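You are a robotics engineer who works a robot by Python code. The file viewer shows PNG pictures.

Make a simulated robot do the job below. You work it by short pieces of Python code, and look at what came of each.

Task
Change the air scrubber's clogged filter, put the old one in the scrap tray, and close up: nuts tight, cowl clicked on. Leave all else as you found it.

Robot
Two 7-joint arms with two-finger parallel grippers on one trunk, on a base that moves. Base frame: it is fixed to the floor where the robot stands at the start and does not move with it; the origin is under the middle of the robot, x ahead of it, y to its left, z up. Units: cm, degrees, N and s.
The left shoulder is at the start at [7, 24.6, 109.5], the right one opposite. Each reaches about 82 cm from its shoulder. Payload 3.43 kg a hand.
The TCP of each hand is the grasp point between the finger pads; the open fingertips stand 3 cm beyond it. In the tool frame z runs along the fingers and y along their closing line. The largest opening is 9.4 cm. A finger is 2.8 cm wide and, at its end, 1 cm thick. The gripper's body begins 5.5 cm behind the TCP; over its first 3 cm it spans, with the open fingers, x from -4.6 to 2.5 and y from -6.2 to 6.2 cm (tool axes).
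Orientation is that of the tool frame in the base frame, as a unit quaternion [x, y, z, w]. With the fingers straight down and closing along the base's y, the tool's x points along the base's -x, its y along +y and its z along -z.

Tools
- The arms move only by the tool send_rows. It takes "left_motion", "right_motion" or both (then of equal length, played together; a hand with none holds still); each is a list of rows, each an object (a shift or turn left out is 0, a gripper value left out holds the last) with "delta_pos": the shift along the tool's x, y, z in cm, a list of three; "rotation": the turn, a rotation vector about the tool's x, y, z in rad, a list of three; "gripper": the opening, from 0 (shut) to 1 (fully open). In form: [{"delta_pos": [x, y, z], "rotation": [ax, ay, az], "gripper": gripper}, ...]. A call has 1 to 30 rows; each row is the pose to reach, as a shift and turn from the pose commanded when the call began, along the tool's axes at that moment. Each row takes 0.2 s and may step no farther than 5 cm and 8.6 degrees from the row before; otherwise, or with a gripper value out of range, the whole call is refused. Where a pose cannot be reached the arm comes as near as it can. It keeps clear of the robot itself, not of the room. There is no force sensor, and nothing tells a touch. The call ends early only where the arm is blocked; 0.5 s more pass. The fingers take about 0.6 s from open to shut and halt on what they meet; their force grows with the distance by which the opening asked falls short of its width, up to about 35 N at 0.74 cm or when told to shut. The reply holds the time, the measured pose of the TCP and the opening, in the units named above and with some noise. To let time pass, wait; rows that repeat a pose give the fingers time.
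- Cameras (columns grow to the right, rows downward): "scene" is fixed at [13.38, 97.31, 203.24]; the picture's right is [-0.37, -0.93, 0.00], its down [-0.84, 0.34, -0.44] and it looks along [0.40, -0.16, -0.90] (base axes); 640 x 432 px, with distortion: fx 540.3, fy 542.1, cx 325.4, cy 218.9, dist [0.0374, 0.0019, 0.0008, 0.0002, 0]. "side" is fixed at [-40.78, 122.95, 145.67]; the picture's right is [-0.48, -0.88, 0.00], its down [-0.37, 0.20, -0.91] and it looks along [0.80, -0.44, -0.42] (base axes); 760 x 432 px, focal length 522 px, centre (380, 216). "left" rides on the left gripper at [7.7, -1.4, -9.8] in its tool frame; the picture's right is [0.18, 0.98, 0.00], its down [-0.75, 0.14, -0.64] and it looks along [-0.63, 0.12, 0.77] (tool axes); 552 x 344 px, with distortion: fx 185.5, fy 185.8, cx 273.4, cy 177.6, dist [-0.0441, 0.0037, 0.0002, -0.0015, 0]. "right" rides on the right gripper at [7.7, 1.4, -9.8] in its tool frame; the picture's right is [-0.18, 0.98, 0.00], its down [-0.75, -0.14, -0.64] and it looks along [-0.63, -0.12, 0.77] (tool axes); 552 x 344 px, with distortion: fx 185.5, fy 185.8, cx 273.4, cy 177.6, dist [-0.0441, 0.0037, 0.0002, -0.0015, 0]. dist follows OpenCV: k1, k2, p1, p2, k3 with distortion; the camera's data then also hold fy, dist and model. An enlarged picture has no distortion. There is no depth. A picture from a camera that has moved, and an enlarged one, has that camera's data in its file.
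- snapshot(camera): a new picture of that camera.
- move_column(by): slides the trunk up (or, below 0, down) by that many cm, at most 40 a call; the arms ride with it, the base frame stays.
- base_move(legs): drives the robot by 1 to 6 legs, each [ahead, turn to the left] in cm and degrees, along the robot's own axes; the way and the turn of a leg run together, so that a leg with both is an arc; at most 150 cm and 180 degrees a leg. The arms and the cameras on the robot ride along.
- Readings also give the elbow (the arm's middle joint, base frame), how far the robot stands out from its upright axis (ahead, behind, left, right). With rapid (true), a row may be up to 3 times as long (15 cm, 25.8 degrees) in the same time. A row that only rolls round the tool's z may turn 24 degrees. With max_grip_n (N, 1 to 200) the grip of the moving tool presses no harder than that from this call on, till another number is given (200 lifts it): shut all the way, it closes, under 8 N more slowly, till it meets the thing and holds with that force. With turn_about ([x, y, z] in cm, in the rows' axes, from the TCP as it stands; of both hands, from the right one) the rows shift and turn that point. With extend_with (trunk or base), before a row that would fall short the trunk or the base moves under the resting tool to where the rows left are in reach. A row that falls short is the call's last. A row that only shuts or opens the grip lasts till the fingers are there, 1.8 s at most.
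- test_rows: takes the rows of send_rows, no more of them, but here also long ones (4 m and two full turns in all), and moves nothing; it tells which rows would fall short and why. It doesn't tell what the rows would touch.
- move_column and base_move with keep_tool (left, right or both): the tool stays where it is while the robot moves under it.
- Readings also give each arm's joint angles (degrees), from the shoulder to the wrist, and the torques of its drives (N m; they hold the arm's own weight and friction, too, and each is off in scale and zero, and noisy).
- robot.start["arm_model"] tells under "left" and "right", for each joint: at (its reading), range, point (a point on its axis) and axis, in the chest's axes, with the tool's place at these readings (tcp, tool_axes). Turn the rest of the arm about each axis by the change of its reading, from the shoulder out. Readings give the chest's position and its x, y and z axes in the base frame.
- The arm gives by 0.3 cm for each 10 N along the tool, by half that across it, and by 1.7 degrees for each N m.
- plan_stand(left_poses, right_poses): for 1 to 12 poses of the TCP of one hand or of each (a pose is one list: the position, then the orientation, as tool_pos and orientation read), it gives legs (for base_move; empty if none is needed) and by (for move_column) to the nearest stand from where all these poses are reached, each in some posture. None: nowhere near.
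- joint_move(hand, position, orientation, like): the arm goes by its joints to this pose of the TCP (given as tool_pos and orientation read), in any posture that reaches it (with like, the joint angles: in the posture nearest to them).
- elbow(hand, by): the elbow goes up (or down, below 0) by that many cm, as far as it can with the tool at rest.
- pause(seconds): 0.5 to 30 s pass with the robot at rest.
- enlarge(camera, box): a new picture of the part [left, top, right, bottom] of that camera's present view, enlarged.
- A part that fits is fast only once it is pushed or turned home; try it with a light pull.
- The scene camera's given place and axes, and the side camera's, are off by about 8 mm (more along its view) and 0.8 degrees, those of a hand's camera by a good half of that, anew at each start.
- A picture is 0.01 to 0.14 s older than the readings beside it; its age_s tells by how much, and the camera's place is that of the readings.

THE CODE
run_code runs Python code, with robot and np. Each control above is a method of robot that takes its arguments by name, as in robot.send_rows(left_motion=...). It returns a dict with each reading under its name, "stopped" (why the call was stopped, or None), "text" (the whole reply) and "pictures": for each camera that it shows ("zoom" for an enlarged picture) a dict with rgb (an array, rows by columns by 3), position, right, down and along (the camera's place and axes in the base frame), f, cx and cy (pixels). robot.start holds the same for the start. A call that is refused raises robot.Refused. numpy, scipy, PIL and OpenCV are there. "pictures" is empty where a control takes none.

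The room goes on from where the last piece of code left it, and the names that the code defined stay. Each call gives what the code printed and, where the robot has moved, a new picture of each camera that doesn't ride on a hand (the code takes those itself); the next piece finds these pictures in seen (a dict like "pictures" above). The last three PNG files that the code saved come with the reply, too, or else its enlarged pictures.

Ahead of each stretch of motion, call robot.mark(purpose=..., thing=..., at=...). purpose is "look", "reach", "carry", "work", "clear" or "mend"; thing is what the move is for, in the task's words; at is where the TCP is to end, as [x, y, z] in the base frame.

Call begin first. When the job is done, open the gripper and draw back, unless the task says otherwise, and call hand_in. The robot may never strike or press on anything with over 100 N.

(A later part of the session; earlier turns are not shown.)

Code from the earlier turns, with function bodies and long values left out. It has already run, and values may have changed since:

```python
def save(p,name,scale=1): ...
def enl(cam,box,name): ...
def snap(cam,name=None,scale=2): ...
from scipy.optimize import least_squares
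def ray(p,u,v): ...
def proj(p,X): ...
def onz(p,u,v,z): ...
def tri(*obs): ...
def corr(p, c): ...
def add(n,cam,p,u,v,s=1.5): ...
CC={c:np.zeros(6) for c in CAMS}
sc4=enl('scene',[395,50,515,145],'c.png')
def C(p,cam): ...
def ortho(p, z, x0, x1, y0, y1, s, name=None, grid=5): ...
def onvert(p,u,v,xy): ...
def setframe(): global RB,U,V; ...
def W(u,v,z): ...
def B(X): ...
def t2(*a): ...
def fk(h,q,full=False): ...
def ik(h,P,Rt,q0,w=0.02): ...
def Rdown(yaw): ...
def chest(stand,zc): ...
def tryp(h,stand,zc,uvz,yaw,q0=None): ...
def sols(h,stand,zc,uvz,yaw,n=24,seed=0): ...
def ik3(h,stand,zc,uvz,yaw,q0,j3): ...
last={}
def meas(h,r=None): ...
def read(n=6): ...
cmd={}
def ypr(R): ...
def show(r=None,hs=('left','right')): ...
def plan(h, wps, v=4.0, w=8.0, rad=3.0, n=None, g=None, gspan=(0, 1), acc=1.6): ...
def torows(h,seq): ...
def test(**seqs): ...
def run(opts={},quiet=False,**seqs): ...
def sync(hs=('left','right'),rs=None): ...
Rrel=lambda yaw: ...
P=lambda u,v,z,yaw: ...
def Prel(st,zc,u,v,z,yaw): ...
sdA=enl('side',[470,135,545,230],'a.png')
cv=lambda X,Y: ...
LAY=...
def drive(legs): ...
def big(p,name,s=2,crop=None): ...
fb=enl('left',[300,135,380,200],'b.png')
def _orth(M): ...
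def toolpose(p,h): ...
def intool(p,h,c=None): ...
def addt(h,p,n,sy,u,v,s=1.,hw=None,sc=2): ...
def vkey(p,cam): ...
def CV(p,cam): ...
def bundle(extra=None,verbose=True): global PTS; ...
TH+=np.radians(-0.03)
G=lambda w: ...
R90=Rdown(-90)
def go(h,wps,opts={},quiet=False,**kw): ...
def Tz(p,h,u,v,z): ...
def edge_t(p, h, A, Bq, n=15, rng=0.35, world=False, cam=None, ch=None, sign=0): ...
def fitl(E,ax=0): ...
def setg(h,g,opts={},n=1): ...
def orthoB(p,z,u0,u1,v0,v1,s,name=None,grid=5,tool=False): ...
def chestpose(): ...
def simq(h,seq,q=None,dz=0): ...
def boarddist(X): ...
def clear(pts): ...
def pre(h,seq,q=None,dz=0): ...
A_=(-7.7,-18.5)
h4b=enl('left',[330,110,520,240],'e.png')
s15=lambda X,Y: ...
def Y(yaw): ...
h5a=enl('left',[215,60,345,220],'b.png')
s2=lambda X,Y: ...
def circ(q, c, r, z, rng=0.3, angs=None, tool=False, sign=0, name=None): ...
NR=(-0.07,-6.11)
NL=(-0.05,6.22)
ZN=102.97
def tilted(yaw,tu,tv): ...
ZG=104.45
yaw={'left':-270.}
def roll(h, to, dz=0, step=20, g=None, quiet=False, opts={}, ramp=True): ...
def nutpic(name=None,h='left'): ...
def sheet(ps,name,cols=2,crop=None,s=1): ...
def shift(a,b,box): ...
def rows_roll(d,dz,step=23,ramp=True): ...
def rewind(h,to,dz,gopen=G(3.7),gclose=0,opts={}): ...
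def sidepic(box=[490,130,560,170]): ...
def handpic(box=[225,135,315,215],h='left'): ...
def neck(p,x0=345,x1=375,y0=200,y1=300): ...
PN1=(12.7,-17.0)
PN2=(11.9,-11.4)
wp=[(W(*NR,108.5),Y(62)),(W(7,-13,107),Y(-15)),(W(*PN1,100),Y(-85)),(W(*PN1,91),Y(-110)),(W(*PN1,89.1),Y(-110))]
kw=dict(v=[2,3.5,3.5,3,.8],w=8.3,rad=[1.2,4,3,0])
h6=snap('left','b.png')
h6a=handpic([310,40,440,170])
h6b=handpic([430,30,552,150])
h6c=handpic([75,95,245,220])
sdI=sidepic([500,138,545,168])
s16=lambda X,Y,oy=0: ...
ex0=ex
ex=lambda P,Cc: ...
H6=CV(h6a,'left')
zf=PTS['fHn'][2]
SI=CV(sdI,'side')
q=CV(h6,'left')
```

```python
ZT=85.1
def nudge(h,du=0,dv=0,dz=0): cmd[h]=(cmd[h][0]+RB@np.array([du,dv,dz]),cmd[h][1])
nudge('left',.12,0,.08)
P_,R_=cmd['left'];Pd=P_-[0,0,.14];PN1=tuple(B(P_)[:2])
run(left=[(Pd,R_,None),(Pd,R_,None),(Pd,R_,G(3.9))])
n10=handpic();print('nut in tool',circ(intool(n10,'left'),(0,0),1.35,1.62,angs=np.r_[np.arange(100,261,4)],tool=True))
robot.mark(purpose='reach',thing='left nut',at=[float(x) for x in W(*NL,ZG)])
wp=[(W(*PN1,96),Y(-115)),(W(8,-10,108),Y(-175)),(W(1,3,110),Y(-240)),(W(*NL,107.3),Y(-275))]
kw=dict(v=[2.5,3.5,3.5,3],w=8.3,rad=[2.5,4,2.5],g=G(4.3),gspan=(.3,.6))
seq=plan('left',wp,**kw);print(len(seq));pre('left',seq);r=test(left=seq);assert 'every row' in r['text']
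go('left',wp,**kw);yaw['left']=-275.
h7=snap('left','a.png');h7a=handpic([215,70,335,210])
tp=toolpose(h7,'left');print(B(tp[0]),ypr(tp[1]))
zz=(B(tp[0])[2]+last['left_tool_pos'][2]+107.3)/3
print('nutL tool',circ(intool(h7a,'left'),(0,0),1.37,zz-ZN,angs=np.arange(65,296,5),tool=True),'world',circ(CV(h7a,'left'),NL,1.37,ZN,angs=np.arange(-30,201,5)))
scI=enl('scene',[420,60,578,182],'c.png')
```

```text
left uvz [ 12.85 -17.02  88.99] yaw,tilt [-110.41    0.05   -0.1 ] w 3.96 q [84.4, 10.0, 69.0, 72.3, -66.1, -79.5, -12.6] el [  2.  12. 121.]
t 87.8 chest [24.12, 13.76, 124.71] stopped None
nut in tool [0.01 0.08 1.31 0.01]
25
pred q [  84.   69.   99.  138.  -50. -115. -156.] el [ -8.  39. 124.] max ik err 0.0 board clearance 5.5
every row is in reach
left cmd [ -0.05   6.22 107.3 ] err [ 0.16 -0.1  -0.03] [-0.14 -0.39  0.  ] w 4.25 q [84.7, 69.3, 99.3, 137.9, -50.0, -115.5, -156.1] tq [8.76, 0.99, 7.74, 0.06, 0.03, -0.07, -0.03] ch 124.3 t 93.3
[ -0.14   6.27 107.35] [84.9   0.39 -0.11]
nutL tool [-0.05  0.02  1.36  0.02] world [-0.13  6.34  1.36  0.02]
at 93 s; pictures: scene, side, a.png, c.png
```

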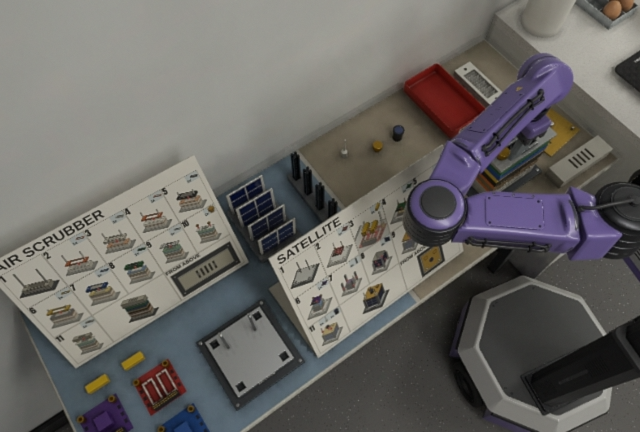

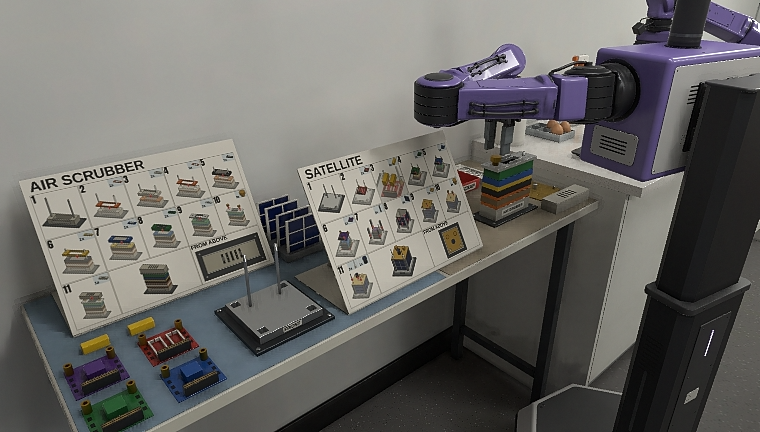

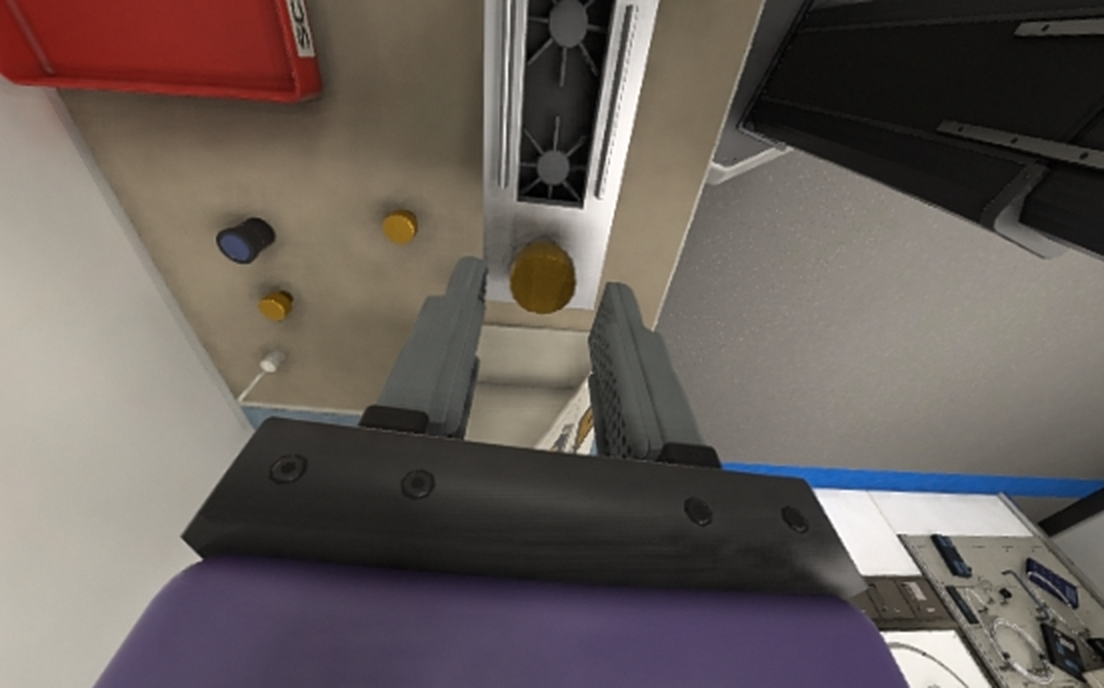

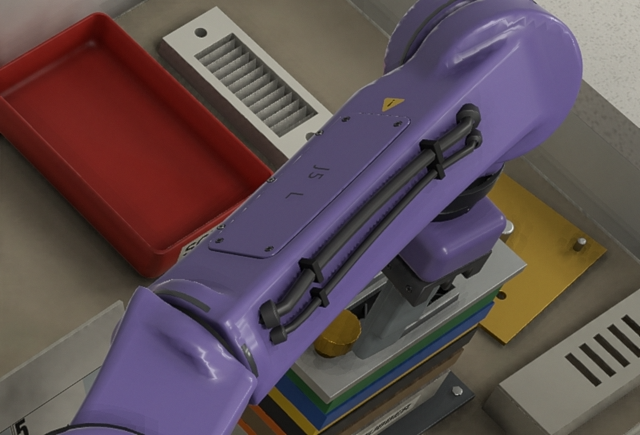

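```python
go('left',[(W(*NL,ZG),Y(-275))],v=1.5)
o=simq('left',[(W(*NL,ZG),Y(a),None) for a in np.arange(-275,66,10)]);print([(a,o[i][0][6].round(0)) for i,a in enumerate(np.arange(-275,66,10)) if a>30],min(clear(a[2]) for a in o))
r=robot.test_rows(left_motion=rows_roll(330,0.3));print(r['text']);assert 'every row' in r['text']
BL_=[470,138,540,178]
sl0=sidepic(BL_)
robot.mark(purpose='work',thing='left nut',at=[float(x) for x in W(*NL,ZG+.9)])
setg('left',0)
roll('left',55,dz=0.35,step=22);sl1=sidepic(BL_)
rewind('left',-278,-0.23)
roll('left',55,dz=0.35,step=22);sl2=sidepic(BL_)
sheet([sl0,sl1,sl2],'a.png',crop=(150,100,450,340),s=1.6,cols=3)
```

```text
left cmd [ -0.05   6.22 104.45] err [ 0.21  0.05 -0.03] [-0.05 -0.32  0.16] w 4.25 q [81.0, 69.4, 97.1, 137.9, -57.2, -111.4, -158.4] tq [8.77, 1.3, 7.33, 0.82, -0.07, 0.07, -0.03] ch 124.3 t 94.3
[(np.int64(35), np.float64(146.0)), (np.int64(45), np.float64(156.0)), (np.int64(55), np.float64(165.0)), (np.int64(65), np.float64(171.0))] 9.3
every row is in reach
left w 2.65 pos [  0.12   6.27 104.39] tq [9.27, 1.16, 7.84, 0.3, -0.07, 0.01, -0.08] t 95.1
yaw 55 cmd [ -0.05   6.22 104.8 ] err [ 0.06  0.02 -0.38] [ 0.08 -0.21  0.03] w 2.65 q [110.6, 67.9, 67.3, 137.9, -57.4, -98.5, 165.6] tq [12.36, -1.88, 10.11, -1.63, -0.45, 0.07, 0.05] t 99.0 None
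regrip -278 cmd [ -0.05   6.22 104.57] err [ 0.06 -0.07 -0.2 ] w 2.62 q [80.0, 69.2, 98.5, 137.8, -56.5, -112.1, -161.3] clear 9.4 t 103.7 None
yaw 55 cmd [ -0.05   6.22 104.92] err [ 0.12 -0.05 -0.32] [0.   0.   0.19] w 2.62 q [111.0, 67.9, 67.1, 137.9, -57.1, -98.4, 165.5] tq [11.53, -0.88, 9.07, -1.77, -0.64, -0.25, 0.05] t 107.8 None
at 108 s; pictures: scene, side, a.png
```

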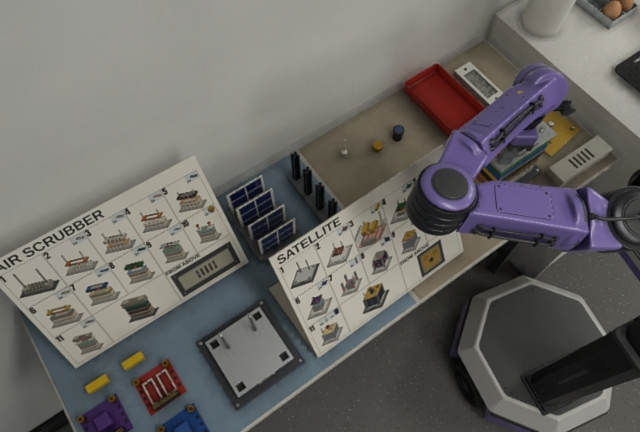

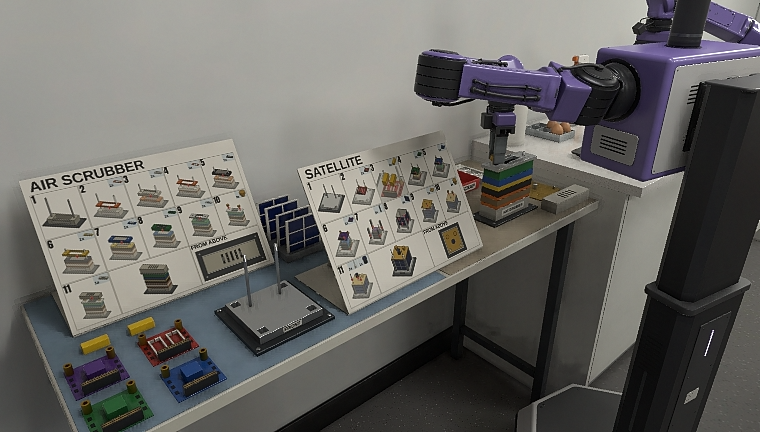

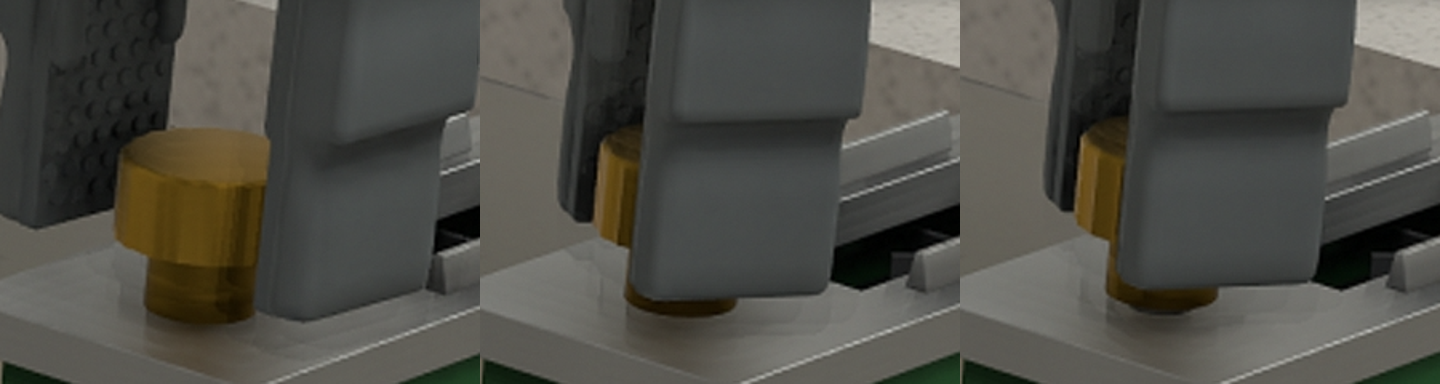

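```python
pics=[]
for i in range(2):
    rewind('left',-278,-0.23)
    roll('left',55,dz=0.35,step=22);pics.append(sidepic(BL_))
rewind('left',-278,-0.23);pics.append(sidepic(BL_))
roll('left',-98,dz=0.33,step=22);pics.append(sidepic(BL_))
sheet(pics,'a.png',crop=(150,100,450,340),s=1.6,cols=2)
```

```text
regrip -278 cmd [ -0.05   6.22 104.69] err [ 0.05  0.05 -0.06] w 2.66 q [80.0, 69.4, 97.8, 138.0, -57.4, -111.7, -161.3] clear 9.5 t 112.5 None
yaw 55 cmd [ -0.05   6.22 105.04] err [ 0.05  0.02 -0.4 ] [0.   0.   0.19] w 2.66 q [112.3, 67.7, 66.3, 137.8, -56.4, -98.4, 165.5] tq [12.3, -2.31, 10.32, -1.81, -0.17, 0.12, 0.07] t 116.6 None
regrip -278 cmd [ -0.05   6.22 104.81] err [ 0.15  0.12 -0.08] w 2.66 q [78.8, 69.2, 99.4, 137.6, -56.5, -112.4, -161.1] clear 9.5 t 121.3 None
yaw 55 cmd [ -0.05   6.22 105.16] err [ 0.11  0.07 -0.26] [-0.11 -0.04 -0.13] w 2.65 q [110.2, 67.9, 67.8, 137.9, -57.2, -98.7, 165.5] tq [12.71, -1.14, 10.37, -1.51, -0.72, 0.0, 0.05] t 125.5 None
regrip -278 cmd [ -0.05   6.22 104.93] err [-0.01 -0.11 -0.17] w 2.62 q [81.3, 69.2, 97.6, 137.9, -56.1, -112.1, -161.1] clear 9.5 t 130.2 None
yaw -98 cmd [ -0.05   6.22 105.26] err [ 0.06  0.26 -0.24] [ 0.41  0.01 -0.24] w 2.66 q [96.6, 69.2, 82.1, 137.7, -56.2, -106.1, 15.9] tq [10.1, -1.41, 8.2, 0.39, 0.4, 0.95, 0.05] t 132.8 None
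at 133 s; pictures: scene, side, a.png
```

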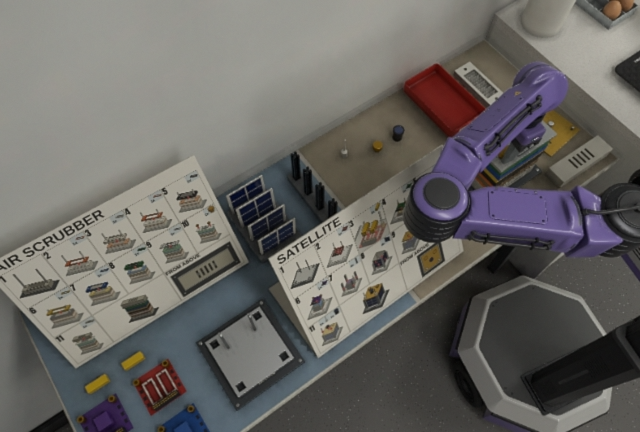

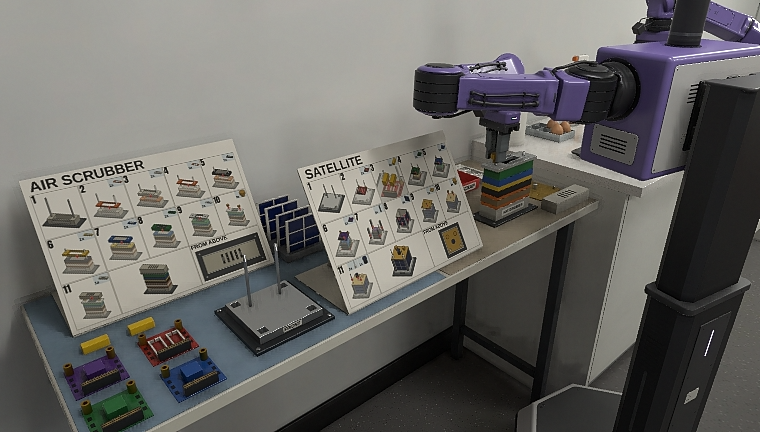

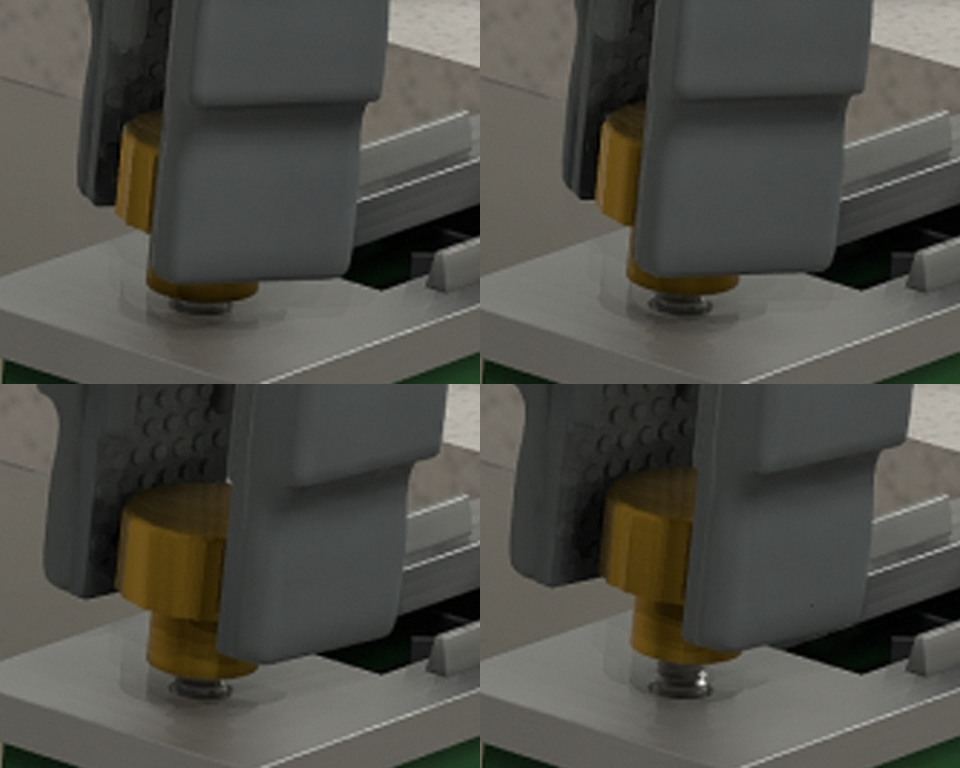

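```python
n11=handpic();print('nut in tool',circ(intool(n11,'left'),(0,0),1.35,1.42,angs=np.r_[np.arange(135,226,4)],tool=True))
wp=[(W(*NL,108.5),Y(-98)),(W(9,-7,107.5),Y(-100)),(W(*PN2,100),Y(-105)),(W(*PN2,91),Y(-105)),(W(*PN2,88.85),Y(-105))]
kw=dict(v=[2,4,3.5,3,.8],w=8.3,rad=[1.2,4,3,0])
seq=plan('left',wp,**kw);print(len(seq));q1=pre('left',seq)
c,Rc=chestpose();st_=(*B(c)[:2],np.degrees(np.arctan2(Rc[1,0],Rc[0,0])-TH))
for j3 in (82,65,50,40):
    q0,e,el=ik3('left',st_,c[2],(*NL,105.2),-98,last['left_joint angles'],j3);print(j3,q0,el);q1=pre('left',seq,q0)
    sv=cmd['left'];cmd['left']=seq[-1][:2]
    for nm,w_ in [('B',[(W(10,-5,100),R90),(W(10.7,0,88.7),R90)]),('tray',[(W(15,-5,105),Y(-60)),(W(26,-3.5,90),Y(0))]),('newf',[(W(15,-10,105),Y(-60)),(W(24.5,-15.1,88.7),Y(0))]),('stack',[(W(5,-5,110),R90),(W(0,0,108),R90),(W(0,0,93),R90)])]:
        print('    ',nm,end=' ');pre('left',plan('left',w_),q1)
    cmd['left']=sv
```

```text
nut in tool [-0.21  0.01  1.32  0.01]
16
pred q [ 76.  24.  81.  85. -76. -89.  -3.] el [  1.  19. 117.] max ik err 0.0 board clearance -0.7
82 [  97.   69.   82.  138.  -56. -106.   16.] [ -9.  39. 126.]
pred q [ 76.  24.  81.  85. -76. -89.  -3.] el [  1.  19. 117.] max ik err 0.0 board clearance -0.6
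     B pred q [ 77.  45.  78. 102. -80. -85.   8.] el [ -1.  29. 119.] max ik err 0.0 board clearance -0.7
     tray pred q [ 82.  21.  74.  55. -61. -84.  71.] el [  2.  17. 120.] max ik err 0.0 board clearance -0.5
     newf pred q [ 77.  -5.  75.  27. -58. -86.  69.] el [ -0.   5. 118.] max ik err 0.0 board clearance -0.5
     stack pred q [ 83.  52.  74. 127. -81. -90.  27.] el [ -3.  32. 121.] max ik err 0.0 board clearance -0.5
65 [114.  67.  65. 138. -56. -98.  12.] [ -9.  38. 129.]
pred q [ 86.  21.  68.  85. -70. -78.  -5.] el [  2.  18. 121.] max ik err 0.0 board clearance 2.8
     B pred q [ 90.  41.  63. 102. -76. -75.   5.] el [ -0.  28. 123.] max ik err 0.0 board clearance 1.5
     tray pred q [ 90.  17.  58.  55. -49. -75.  66.] el [  2.  16. 123.] max ik err 0.0 board clearance 3.1
     newf pred q [ 81.  -6.  60.  27. -44. -82.  67.] el [ -0.   5. 119.] max ik err 0.0 board clearance 3.1
     stack pred q [ 97.  47.  59. 127. -80. -79.  25.] el [ -1.  31. 126.] max ik err 0.0 board clearance 3.1
50 [129.  64.  50. 138. -56. -90.   8.] [ -9.  38. 132.]
pred q [ 93.  17.  58.  85. -64. -70.  -9.] el [  3.  16. 125.] max ik err 0.0 board clearance 6.3
     B pred q [100.  36.  50. 102. -72. -64.   2.] el [  1.  26. 127.] max ik err 0.0 board clearance 4.1
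     tray pred q [ 95.  13.  45.  55. -38. -69.  61.] el [  2.  14. 125.] max ik err 0.0 board clearance 6.6
     newf pred q [ 83.  -8.  48.  27. -32. -79.  64.] el [ -1.   4. 119.] max ik err 0.0 board clearance 6.6
     stack pred q [109.  41.  47. 127. -78. -68.  23.] el [ -1.  28. 130.] max ik err 0.0 board clearance 6.7
40 [138.  59.  40. 138. -55. -82.   4.] [ -9.  37. 135.]
pred q [ 98.  14.  51.  85. -59. -64. -12.] el [  2.  15. 127.] max ik err 0.0 board clearance 8.8
     B pred q [106.  31.  42. 102. -68. -57.  -0.] el [  1.  24. 129.] max ik err 0.0 board clearance 5.9
     tray pred q [ 98.  10.  36.  55. -29. -65.  57.] el [  2.  13. 126.] max ik err 0.0 board clearance 8.9
     newf pred q [ 85.  -9.  40.  27. -24. -77.  62.] el [ -1.   4. 120.] max ik err 0.0 board clearance 9.1
     stack pred q [116.  35.  39. 127. -76. -58.  21.] el [ -1.  26. 134.] max ik err 0.0 board clearance 9.2
at 133 s; pictures: 206_zoom.png
```

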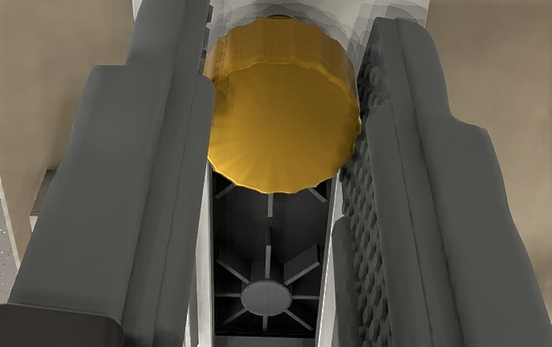

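```python
robot.mark(purpose='carry',thing='left nut',at=[float(x) for x in W(*PN2,88.85)])
go('left',[(W(*NL,108.3),Y(-98))],v=2)
r=robot.elbow(hand='left',by=8);last.update(r);show(hs=['left'])
wp=[(W(9,-7,107.5),Y(-100)),(W(*PN2,100),Y(-105)),(W(*PN2,91),Y(-105)),(W(*PN2,88.9),Y(-105))]
kw=dict(v=[4,3.5,3,.8],w=8.3,rad=[4,3,0])
seq=plan('left',wp,**kw);q1=pre('left',seq);r=test(left=seq);assert 'every row' in r['text']
go('left',wp,**kw);yaw['left']=-105.
h8=snap('left','a.png');print(B(toolpose(h8,'left')[0]))
sdJ=enl('side',[476,138,566,205],'b.png')
```

```text
left cmd [ -0.05   6.22 108.3 ] err [ 0.13  0.03 -0.17] [ 0.1  -0.35 -0.08] w 2.66 q [101.6, 69.2, 83.4, 137.8, -49.2, -109.3, 17.6] tq [9.8, -1.48, 7.88, -1.17, 0.08, -0.11, 0.04] ch 124.68 t 133.9
left uvz [  0.08   6.22 108.17] yaw,tilt [-98.08   0.44   0.17] w 2.66 q [136.7, 62.5, 48.1, 137.7, -48.9, -91.2, 7.1] el [-10.  38. 135.]
t 135.5 chest [24.23, 13.69, 124.44] stopped None
pred q [ 96.  16.  55.  86. -62. -67. -10.] el [  3.  16. 126.] max ik err 0.0 board clearance 7.2
every row is in reach
left cmd [ 11.9 -11.4  88.9] err [ 0.18 -0.06 -0.04] [ 0.37 -0.18  0.03] w 2.66 q [96.6, 15.6, 53.8, 85.2, -61.2, -66.7, -10.3] tq [16.2, -0.16, 7.74, -2.14, -0.1, 0.04, -0.03] ch 124.27 t 138.9
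[ 12.01 -11.4   88.87]
at 139 s; pictures: scene, side, a.png, b.png
```

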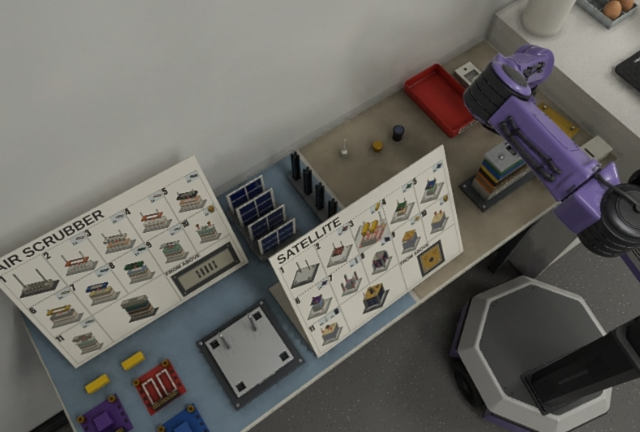

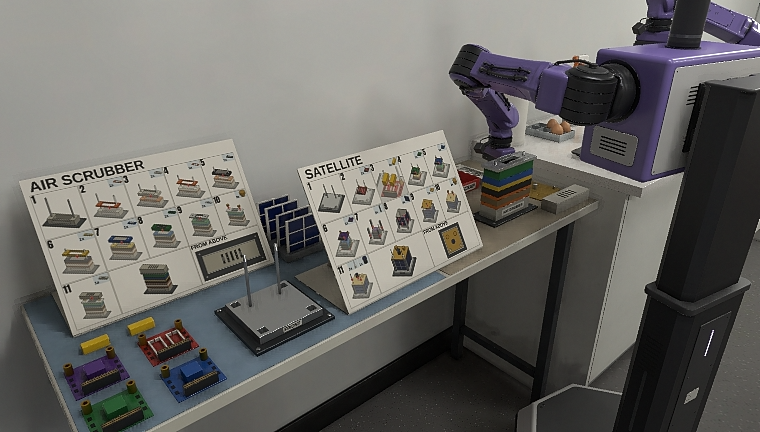

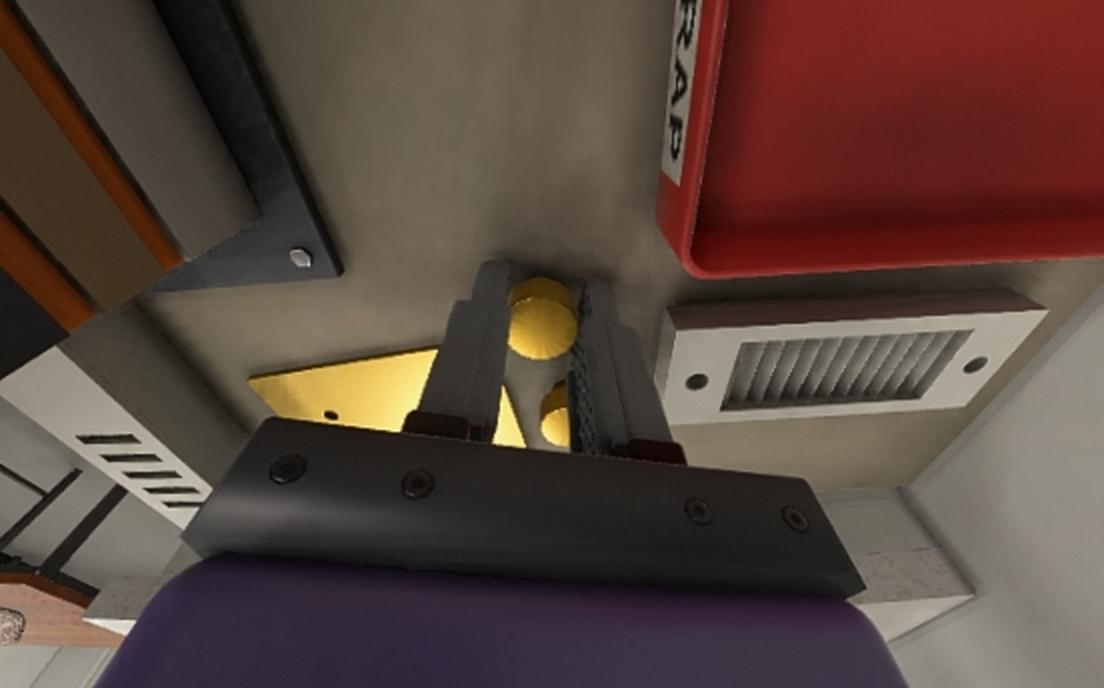

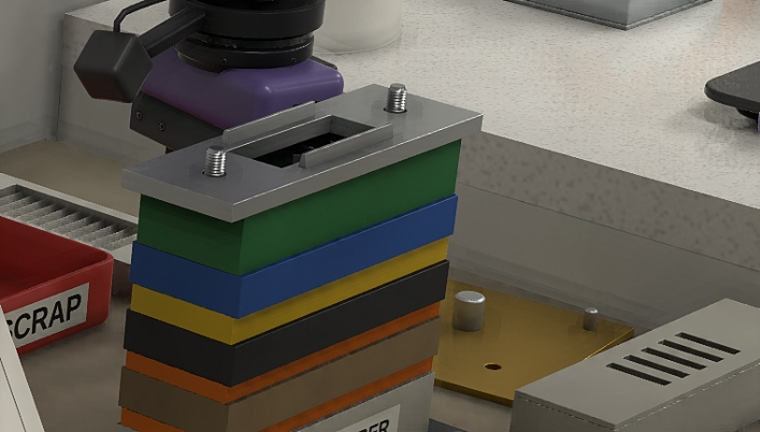

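```python
SA=CV(sdA,'side');SC=(-0.06,0.10)
for n,c in LAY.items():
    def r(x):
        hw,hl,z,du=x
        return (proj(SA,[W(hw+du,hl+SC[1],z),W(-hw+du,hl+SC[1],z),W(-hw+du,-hl+SC[1],z)])-[cv(*a) for a in c]).ravel()
    s=least_squares(r,[2.7,7.5,95,0]);print(n,'W,L,z,du',s.x*[2,2,1,1])
for n,uv in [('blue bot',(333,716)),('black bot',(318,860)),('filter bot',(307,983)),('plate bot',(320,514))]: print(n,B(onvert(SA,*cv(*uv),W(-2.78,7.6 if n!='plate bot' else 8.7,0)[:2])))
nudge('left',.13,0,-.08)
PN2=tuple(B(cmd['left'][0])[:2]+np.array([0,-.2]))
robot.mark(purpose='clear',thing='left nut',at=[float(x) for x in W(*PN2,96)])
setg('left',G(3.9))
P_=B(cmd['left'][0])
robot.mark(purpose='reach',thing='top plate, fan and blue layer',at=[float(x) for x in W(*SC,96.45)])
wp=[(W(*P_[:2],99),Y(-105)),(W(8,-7,108.5),Y(-98)),(W(*SC,109),tilted(-90,-.15,0)),(W(*SC,106),tilted(-90,-.15,0))]
kw=dict(v=[3,4,3.5,2],rad=[4,4,2],g=G(7.0),gspan=(.35,.8))
seq=plan('left',wp,**kw);pre('left',seq);r=test(left=seq);assert 'every row' in r['text']
go('left',wp,**kw);yaw['left']=-90.
h9=snap('left','a.png');h9a=handpic([225,0,385,100]);h9b=handpic([200,110,340,225]);sheet([h9a,h9b],'b.png',s=1.5,cols=1)
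tp=toolpose(h9,'left');print(B(tp[0]),ypr(tp[1]))
```

```text
cowl W,L,z,du [  4.95  16.96 103.89  -0.06]
plate W,L,z,du [  5.5   17.14 100.59  -0.03]
greenb W,L,z,du [ 5.21 14.77 97.28 -0.11]
blue W,L,z,du [ 5.49 14.95 97.22 -0.03]
yellowb W,L,z,du [ 5.2  14.89 94.3  -0.07]
black W,L,z,du [ 5.43 15.05 94.23 -0.02]
orangeb W,L,z,du [ 5.19 14.83 91.7  -0.02]
filter W,L,z,du [ 5.51 14.83 91.63  0.02]
base W,L,z,du [ 5.41 15.03 89.08 -0.04]
blue bot [-2.81  7.58 95.49]
black bot [-2.8   7.58 92.51]
filter bot [-2.83  7.56 89.92]
plate bot [-2.82  8.67 99.85]
left w 3.94 pos [ 12.   -11.41  88.77] tq [16.76, 0.78, 7.64, -1.53, -0.02, -0.02, 0.03] t 139.4
pred q [132.  45.  50. 132. -50. -78.  17.] el [ -5.  31. 138.] max ik err 0.0 board clearance 7.9
every row is in reach
left cmd [ -0.06   0.1  106.  ] err [ 0.07 -0.08 -0.11] [-0.02 -0.31 -0.2 ] w 7.02 q [131.7, 45.1, 50.2, 132.5, -51.0, -78.2, 17.7] tq [10.23, -1.87, 7.09, -2.68, 0.01, -0.01, -0.01] ch 124.32 t 142.8
[ -0.25  -0.02 105.97] [-90.19   0.15   0.02]
at 143 s; pictures: scene, side, a.png, b.png
```

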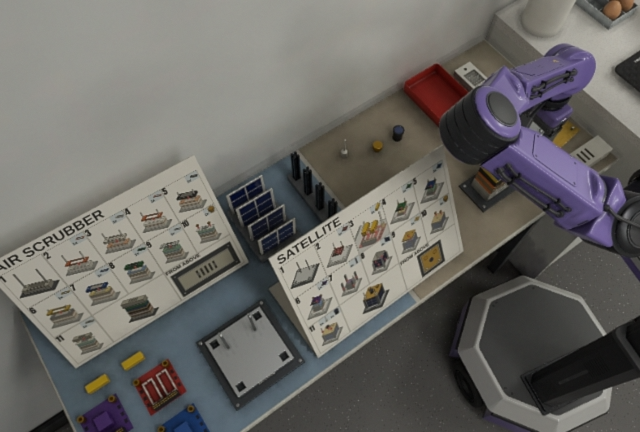

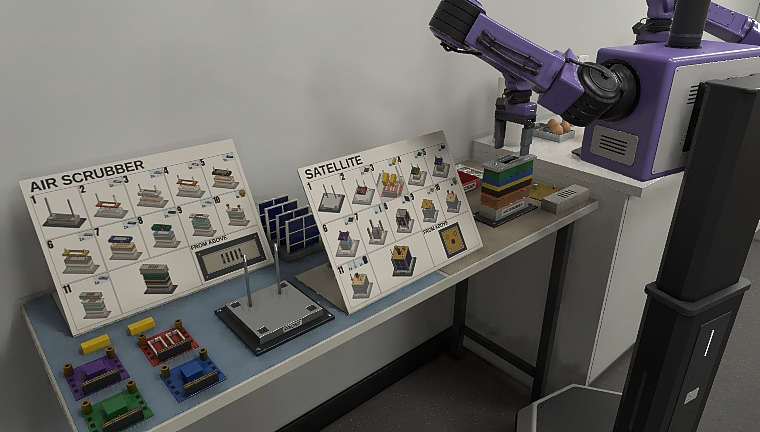

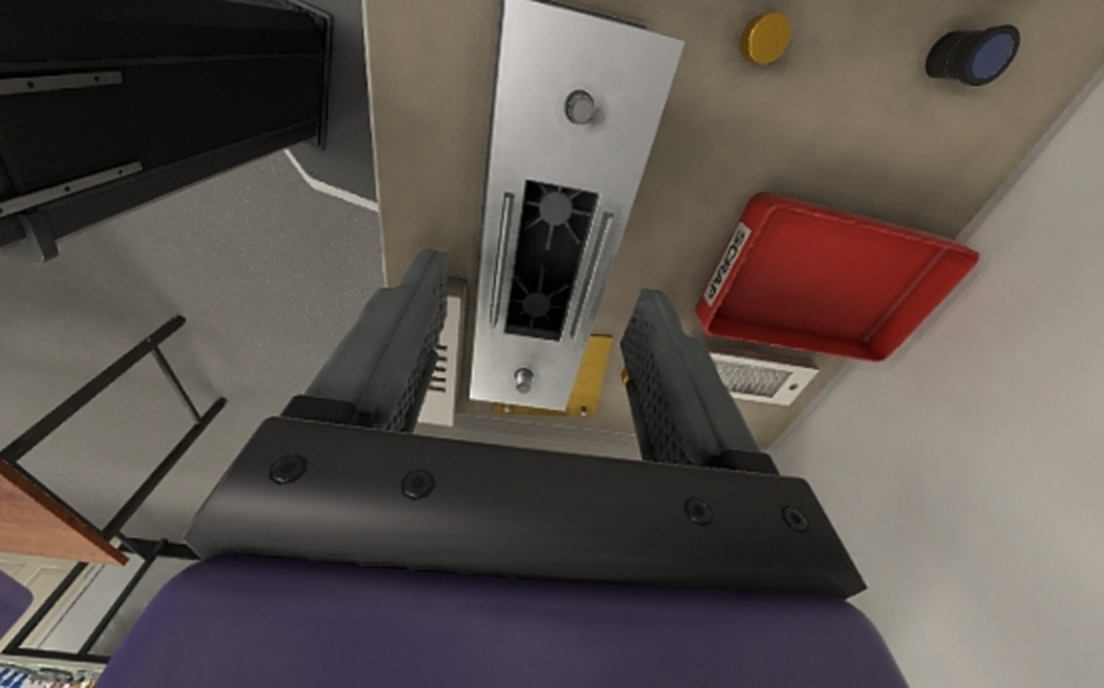

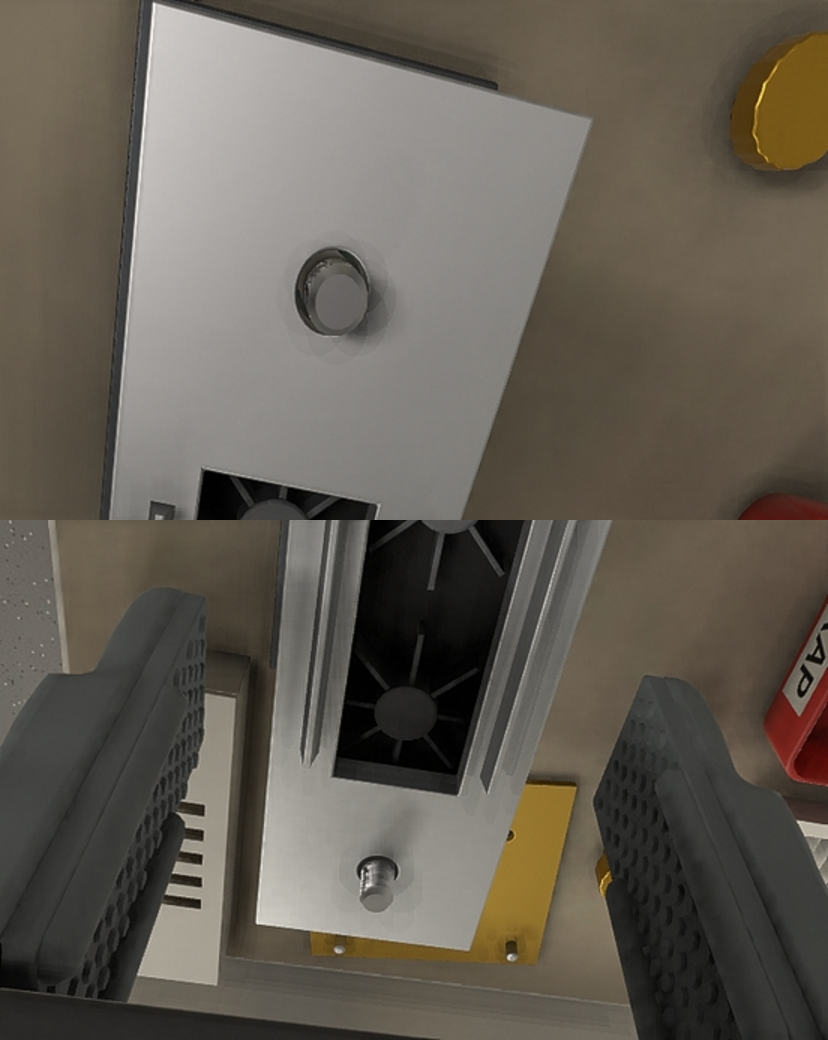

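```python
for n,a in [('plFL',(154,3)),('plBL',(592,119)),('opFL',(202,468)),('opBL',(378,503)),('rodL',(338,302))]: add(n,'left',h9a,*s15(*a),.8)
for n,a in [('plFR',(257,923)),('opBR',(460,795)),('rodR',(376,899)),('ypin',(340,949))]: add(n,'left',h9b,*s15(a[0],a[1]-520),.8)
add('rodR','side',sdI,397,193,1.5);add('rodL','side',sdJ,216.5,152,1)
ex1=ex
ex=lambda P,Cc:ex1(P,Cc)+[(P['rodL'][2]-P['rodR'][2])/.02,(P['opBL'][2]-P['opBR'][2])/.03]
bundle(ex,verbose=False)
print(CC['left'][:3],np.degrees(CC['left'][3:]),{n:B(PTS[n]) for n in('rodL','rodR','plFL','plBL','plFR')})
def truetool(p,h='left'):
    q=CV(p,h);t=intool(p,h);Rc=np.c_[q['right'],q['down'],q['along']];R=Rc@np.c_[t['right'],t['down'],t['along']].T
    return q['position']-R@t['position'],R
tt=truetool(h9a);print('tool',B(tt[0]),ypr(tt[1]))
for n in('rodL','rodR'): print(n,tt[1].T@(PTS[n]-tt[0]))
zt=tt[0][2]-100.6
for sy in(-1,1): print(sy,np.round(fitl(edge_t(h9,'left',[7.5,sy*2.75+.15,zt],[-7.5,sy*2.75+.15,zt],30,rng=.25,sign=sy)),3))
```

```text
[ 0.12 -0.1   0.54] [ 0.24  0.34 -0.32] {'rodL': array([ -0.09,   6.3 , 101.66]), 'rodR': array([ -0.08,  -6.03, 101.67]), 'plFL': array([ -2.86,   8.67, 100.63]), 'plBL': array([  2.7 ,   8.68, 100.62]), 'plFR': array([ -2.83,  -8.45, 100.61])}
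tool [ -0.23   0.   106.01] [-90.18   0.17   0.03]
rodL [6.29 0.11 4.36]
rodR [-6.04  0.16  4.33]
-1 [-2.71 -0.25  0.01 30.  ]
1 [ 2.87 -0.09  0.01 21.  ]
at 143 s; pictures: none, as the robot has not moved
```

```python
SC=(-0.085,0.135)
cmd['left']=(tt[0].copy(),tt[1].copy())
ZP1=96.5
go('left',[(W(*SC,103.5),R90),(W(*SC,ZP1),R90)],v=2,rad=.5)
h10=snap('left','a.png');tp=toolpose(h10,'left');print(B(tp[0]),ypr(tp[1]))
zt=ZP1-100.6
for sy in(-1,1): print(sy,np.round(fitl(edge_t(h10,'left',[7,sy*2.78,zt],[2,sy*2.78,zt],20,rng=.25,sign=sy)),3))
print('rod',circ(intool(h10,'left'),(6.17,0),.3,ZP1-101.67,rng=.08,tool=True),'hole',circ(intool(h10,'left'),(6.17,0),.5,zt,rng=.12,tool=True,angs=np.r_[np.arange(-120,20,5)]))
sdK=enl('side',[470,138,550,205],'b.png')
```

```text
left cmd [-0.09  0.14 96.5 ] err [-0.06  0.19  0.02] [-0.02 -0.16 -0.2 ] w 7.02 q [117.9, 41.3, 45.1, 129.9, -71.0, -67.5, 20.6] tq [11.15, -0.46, 7.16, -0.26, -0.04, -0.05, 0.05] ch 124.37 t 144.7
[-0.19  0.25 96.49] [-90.17   0.1    0.04]
-1 [-2.74  0.09  0.01 17.  ]
1 [ 2.82  0.08  0.   20.  ]
rod [ 6.14 -0.02  0.4   0.02] hole [6.06 0.03 0.5  0.  ]
at 145 s; pictures: scene, side, a.png, b.png
```

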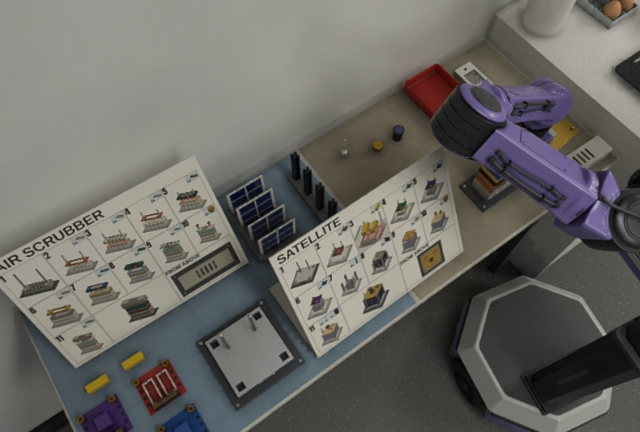

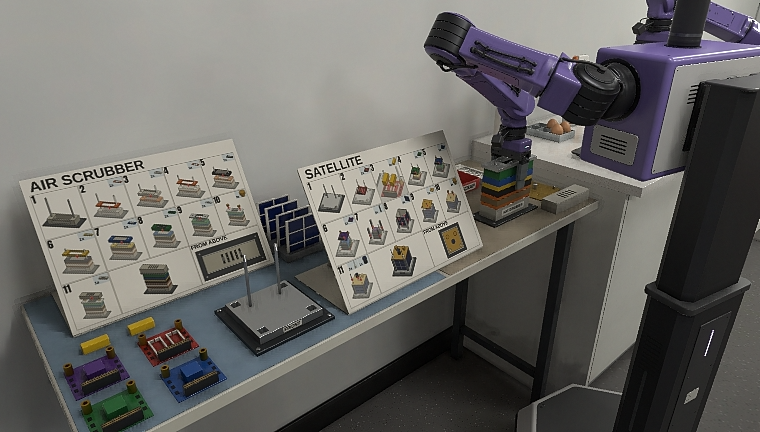

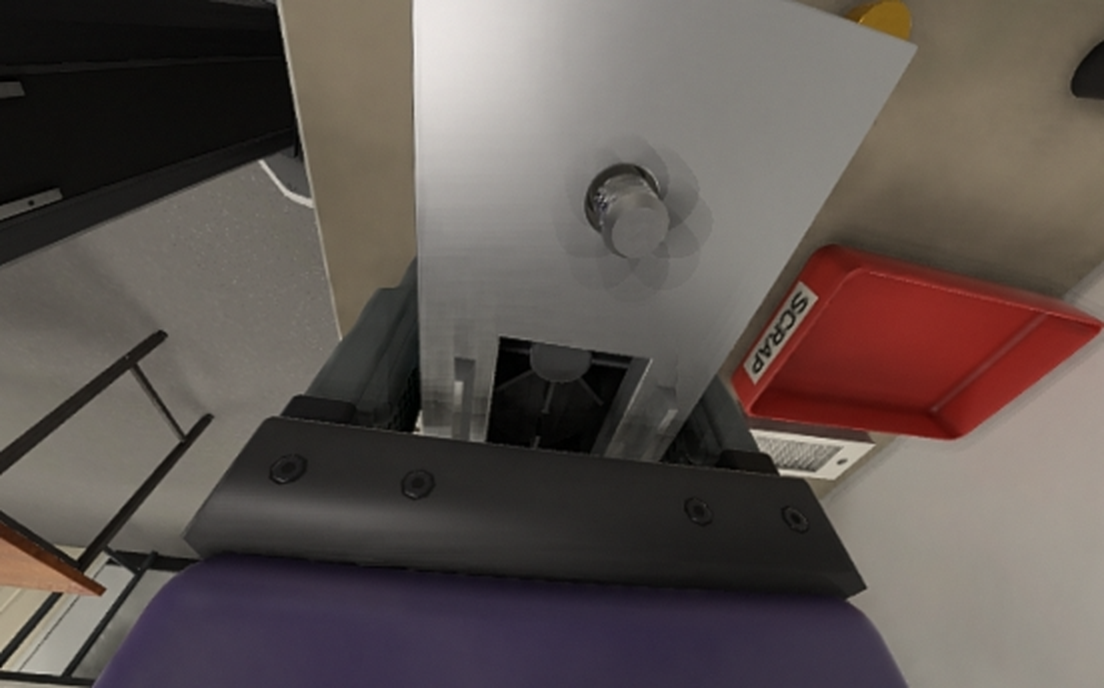

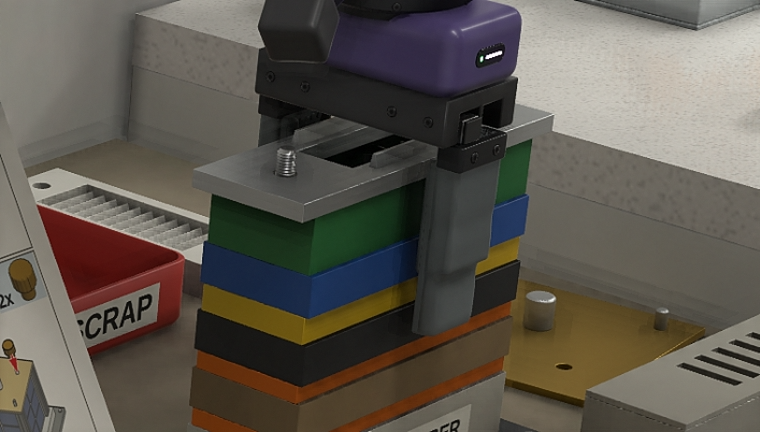

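```python
robot.mark(purpose='carry',thing='top plate, fan and blue layer',at=[float(x) for x in W(*A_,89.45)])
setg('left',0)
h11=snap('left');
go('left',[(W(*SC,ZP1+2.5),R90)],v=1.2)
sdL=enl('side',[470,138,550,205],'b.png');h12=snap('left','a.png')
for hh in(h11,h12):
    print([np.round(fitl(edge_t(hh,'left',[7,sy*2.78,zt],[2,sy*2.78,zt],20,rng=.25,sign=sy)),3) for sy in(-1,1)],circ(intool(hh,'left'),(6.1,0),.5,zt,rng=.12,tool=True,angs=np.r_[np.arange(-120,20,5)]))
```

```text
left w 6.03 pos [-0.14  0.32 96.52] tq [11.55, -0.91, 6.93, -0.5, -0.01, 0.03, 0.01] t 145.5
left cmd [-0.09  0.14 99.  ] err [ 0.01  0.1  -0.23] [ 0.   0.  -0.2] w 6.03 q [121.9, 42.3, 45.9, 131.1, -66.0, -69.7, 19.6] tq [12.76, -1.05, 8.23, -0.66, 0.16, -0.06, 0.0] ch 124.37 t 146.6
[array([-2.8,  0. ,  0. , 17. ]), array([ 2.75,  0.12,  0.  , 19.  ])] [ 6.06 -0.05  0.5   0.  ]
[array([-2.81,  0.03,  0.01, 18.  ]), array([ 2.77,  0.14,  0.04, 19.  ])] [ 6.07 -0.04  0.48  0.01]
at 147 s; pictures: scene, side, b.png, a.png
```

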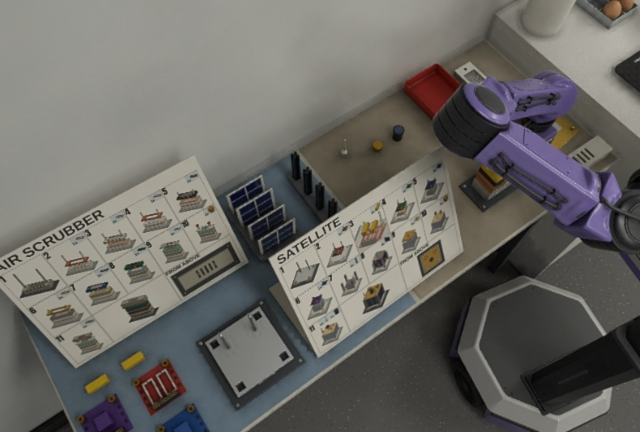

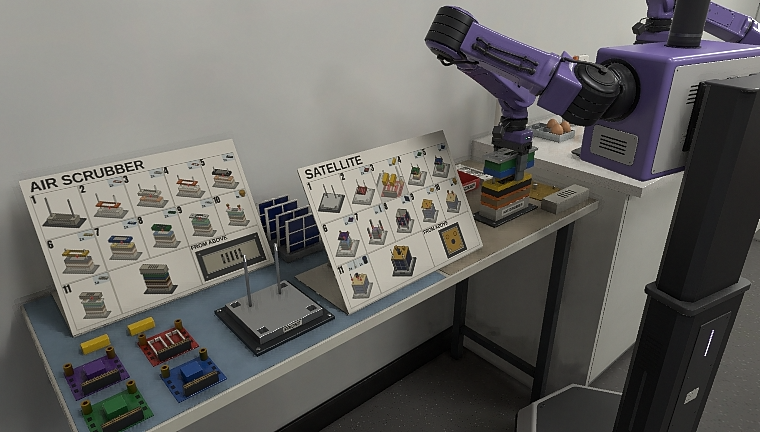

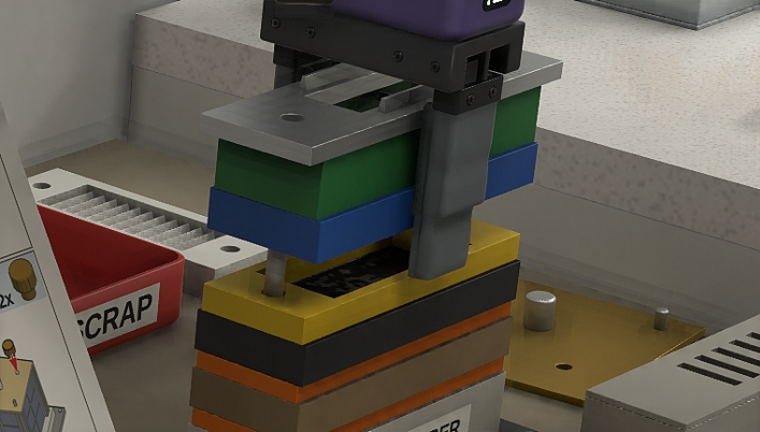

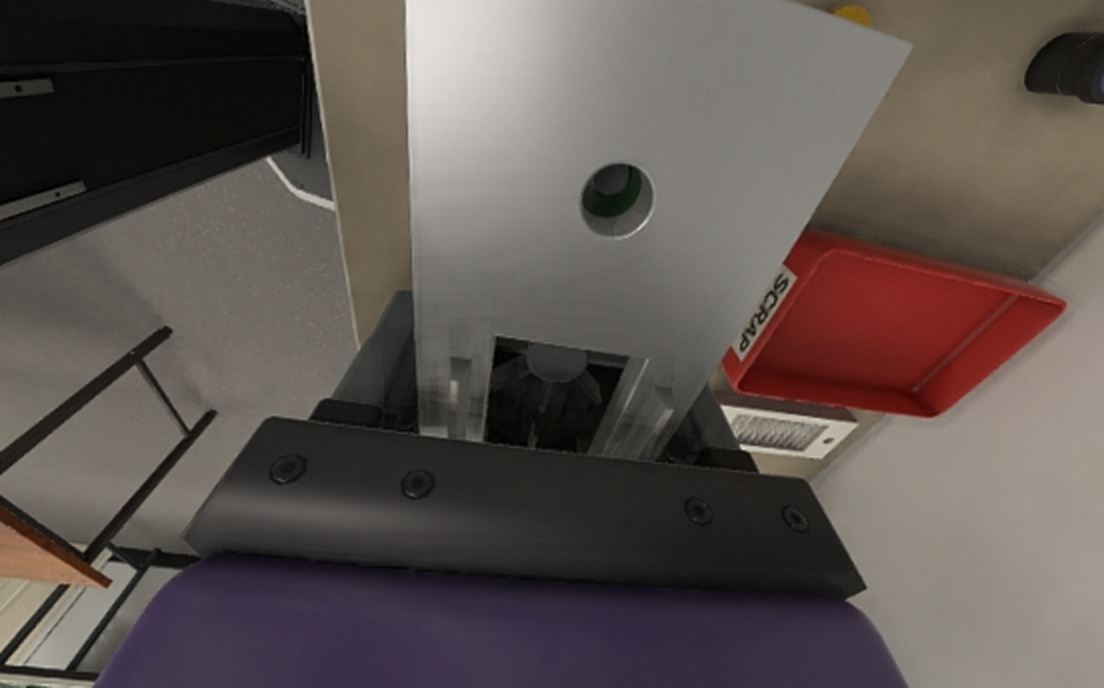

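```python
print('cowl corners',B(onz(CV(h5a,'left'),*s2(690,57),88.38)),B(onz(CV(h5a,'left'),*s2(831,89),88.38)))
go('left',[(W(*SC,103.3),R90)],v=2)
TILES=[[0,0,184,115],[368,0,552,115],[368,115,552,230],[92,60,276,175]]
def refset():
    return dict(side=sidepic([476,138,546,178]),hand=snap('left'),tiles=[handpic(b) for b in TILES],scene=robot.enlarge(camera='scene',box=[478,122,558,182])['pictures']['zoom'],r=dict(last))
ref1=refset();big(ref1['side'],'a.png',1.5);big(ref1['hand'],'b.png');save(ref1['scene'],'c.png')
tp=toolpose(ref1['hand'],'left');print(B(tp[0]),ypr(tp[1]))
```

```text
cowl corners [-5.43 -9.77 88.38] [-10.36  -9.78  88.38]
left cmd [ -0.09   0.14 103.3 ] err [ 0.16  0.13 -0.12] [-0.02 -0.16 -0.2 ] w 6.03 q [127.6, 44.8, 48.6, 132.4, -57.2, -75.3, 18.4] tq [12.28, -1.3, 8.29, -2.47, 0.08, -0.11, -0.04] ch 124.53 t 147.9
[ -0.18   0.28 103.34] [-90.16   0.11   0.05]
at 148 s; pictures: scene, side, a.png, b.png, c.png
```

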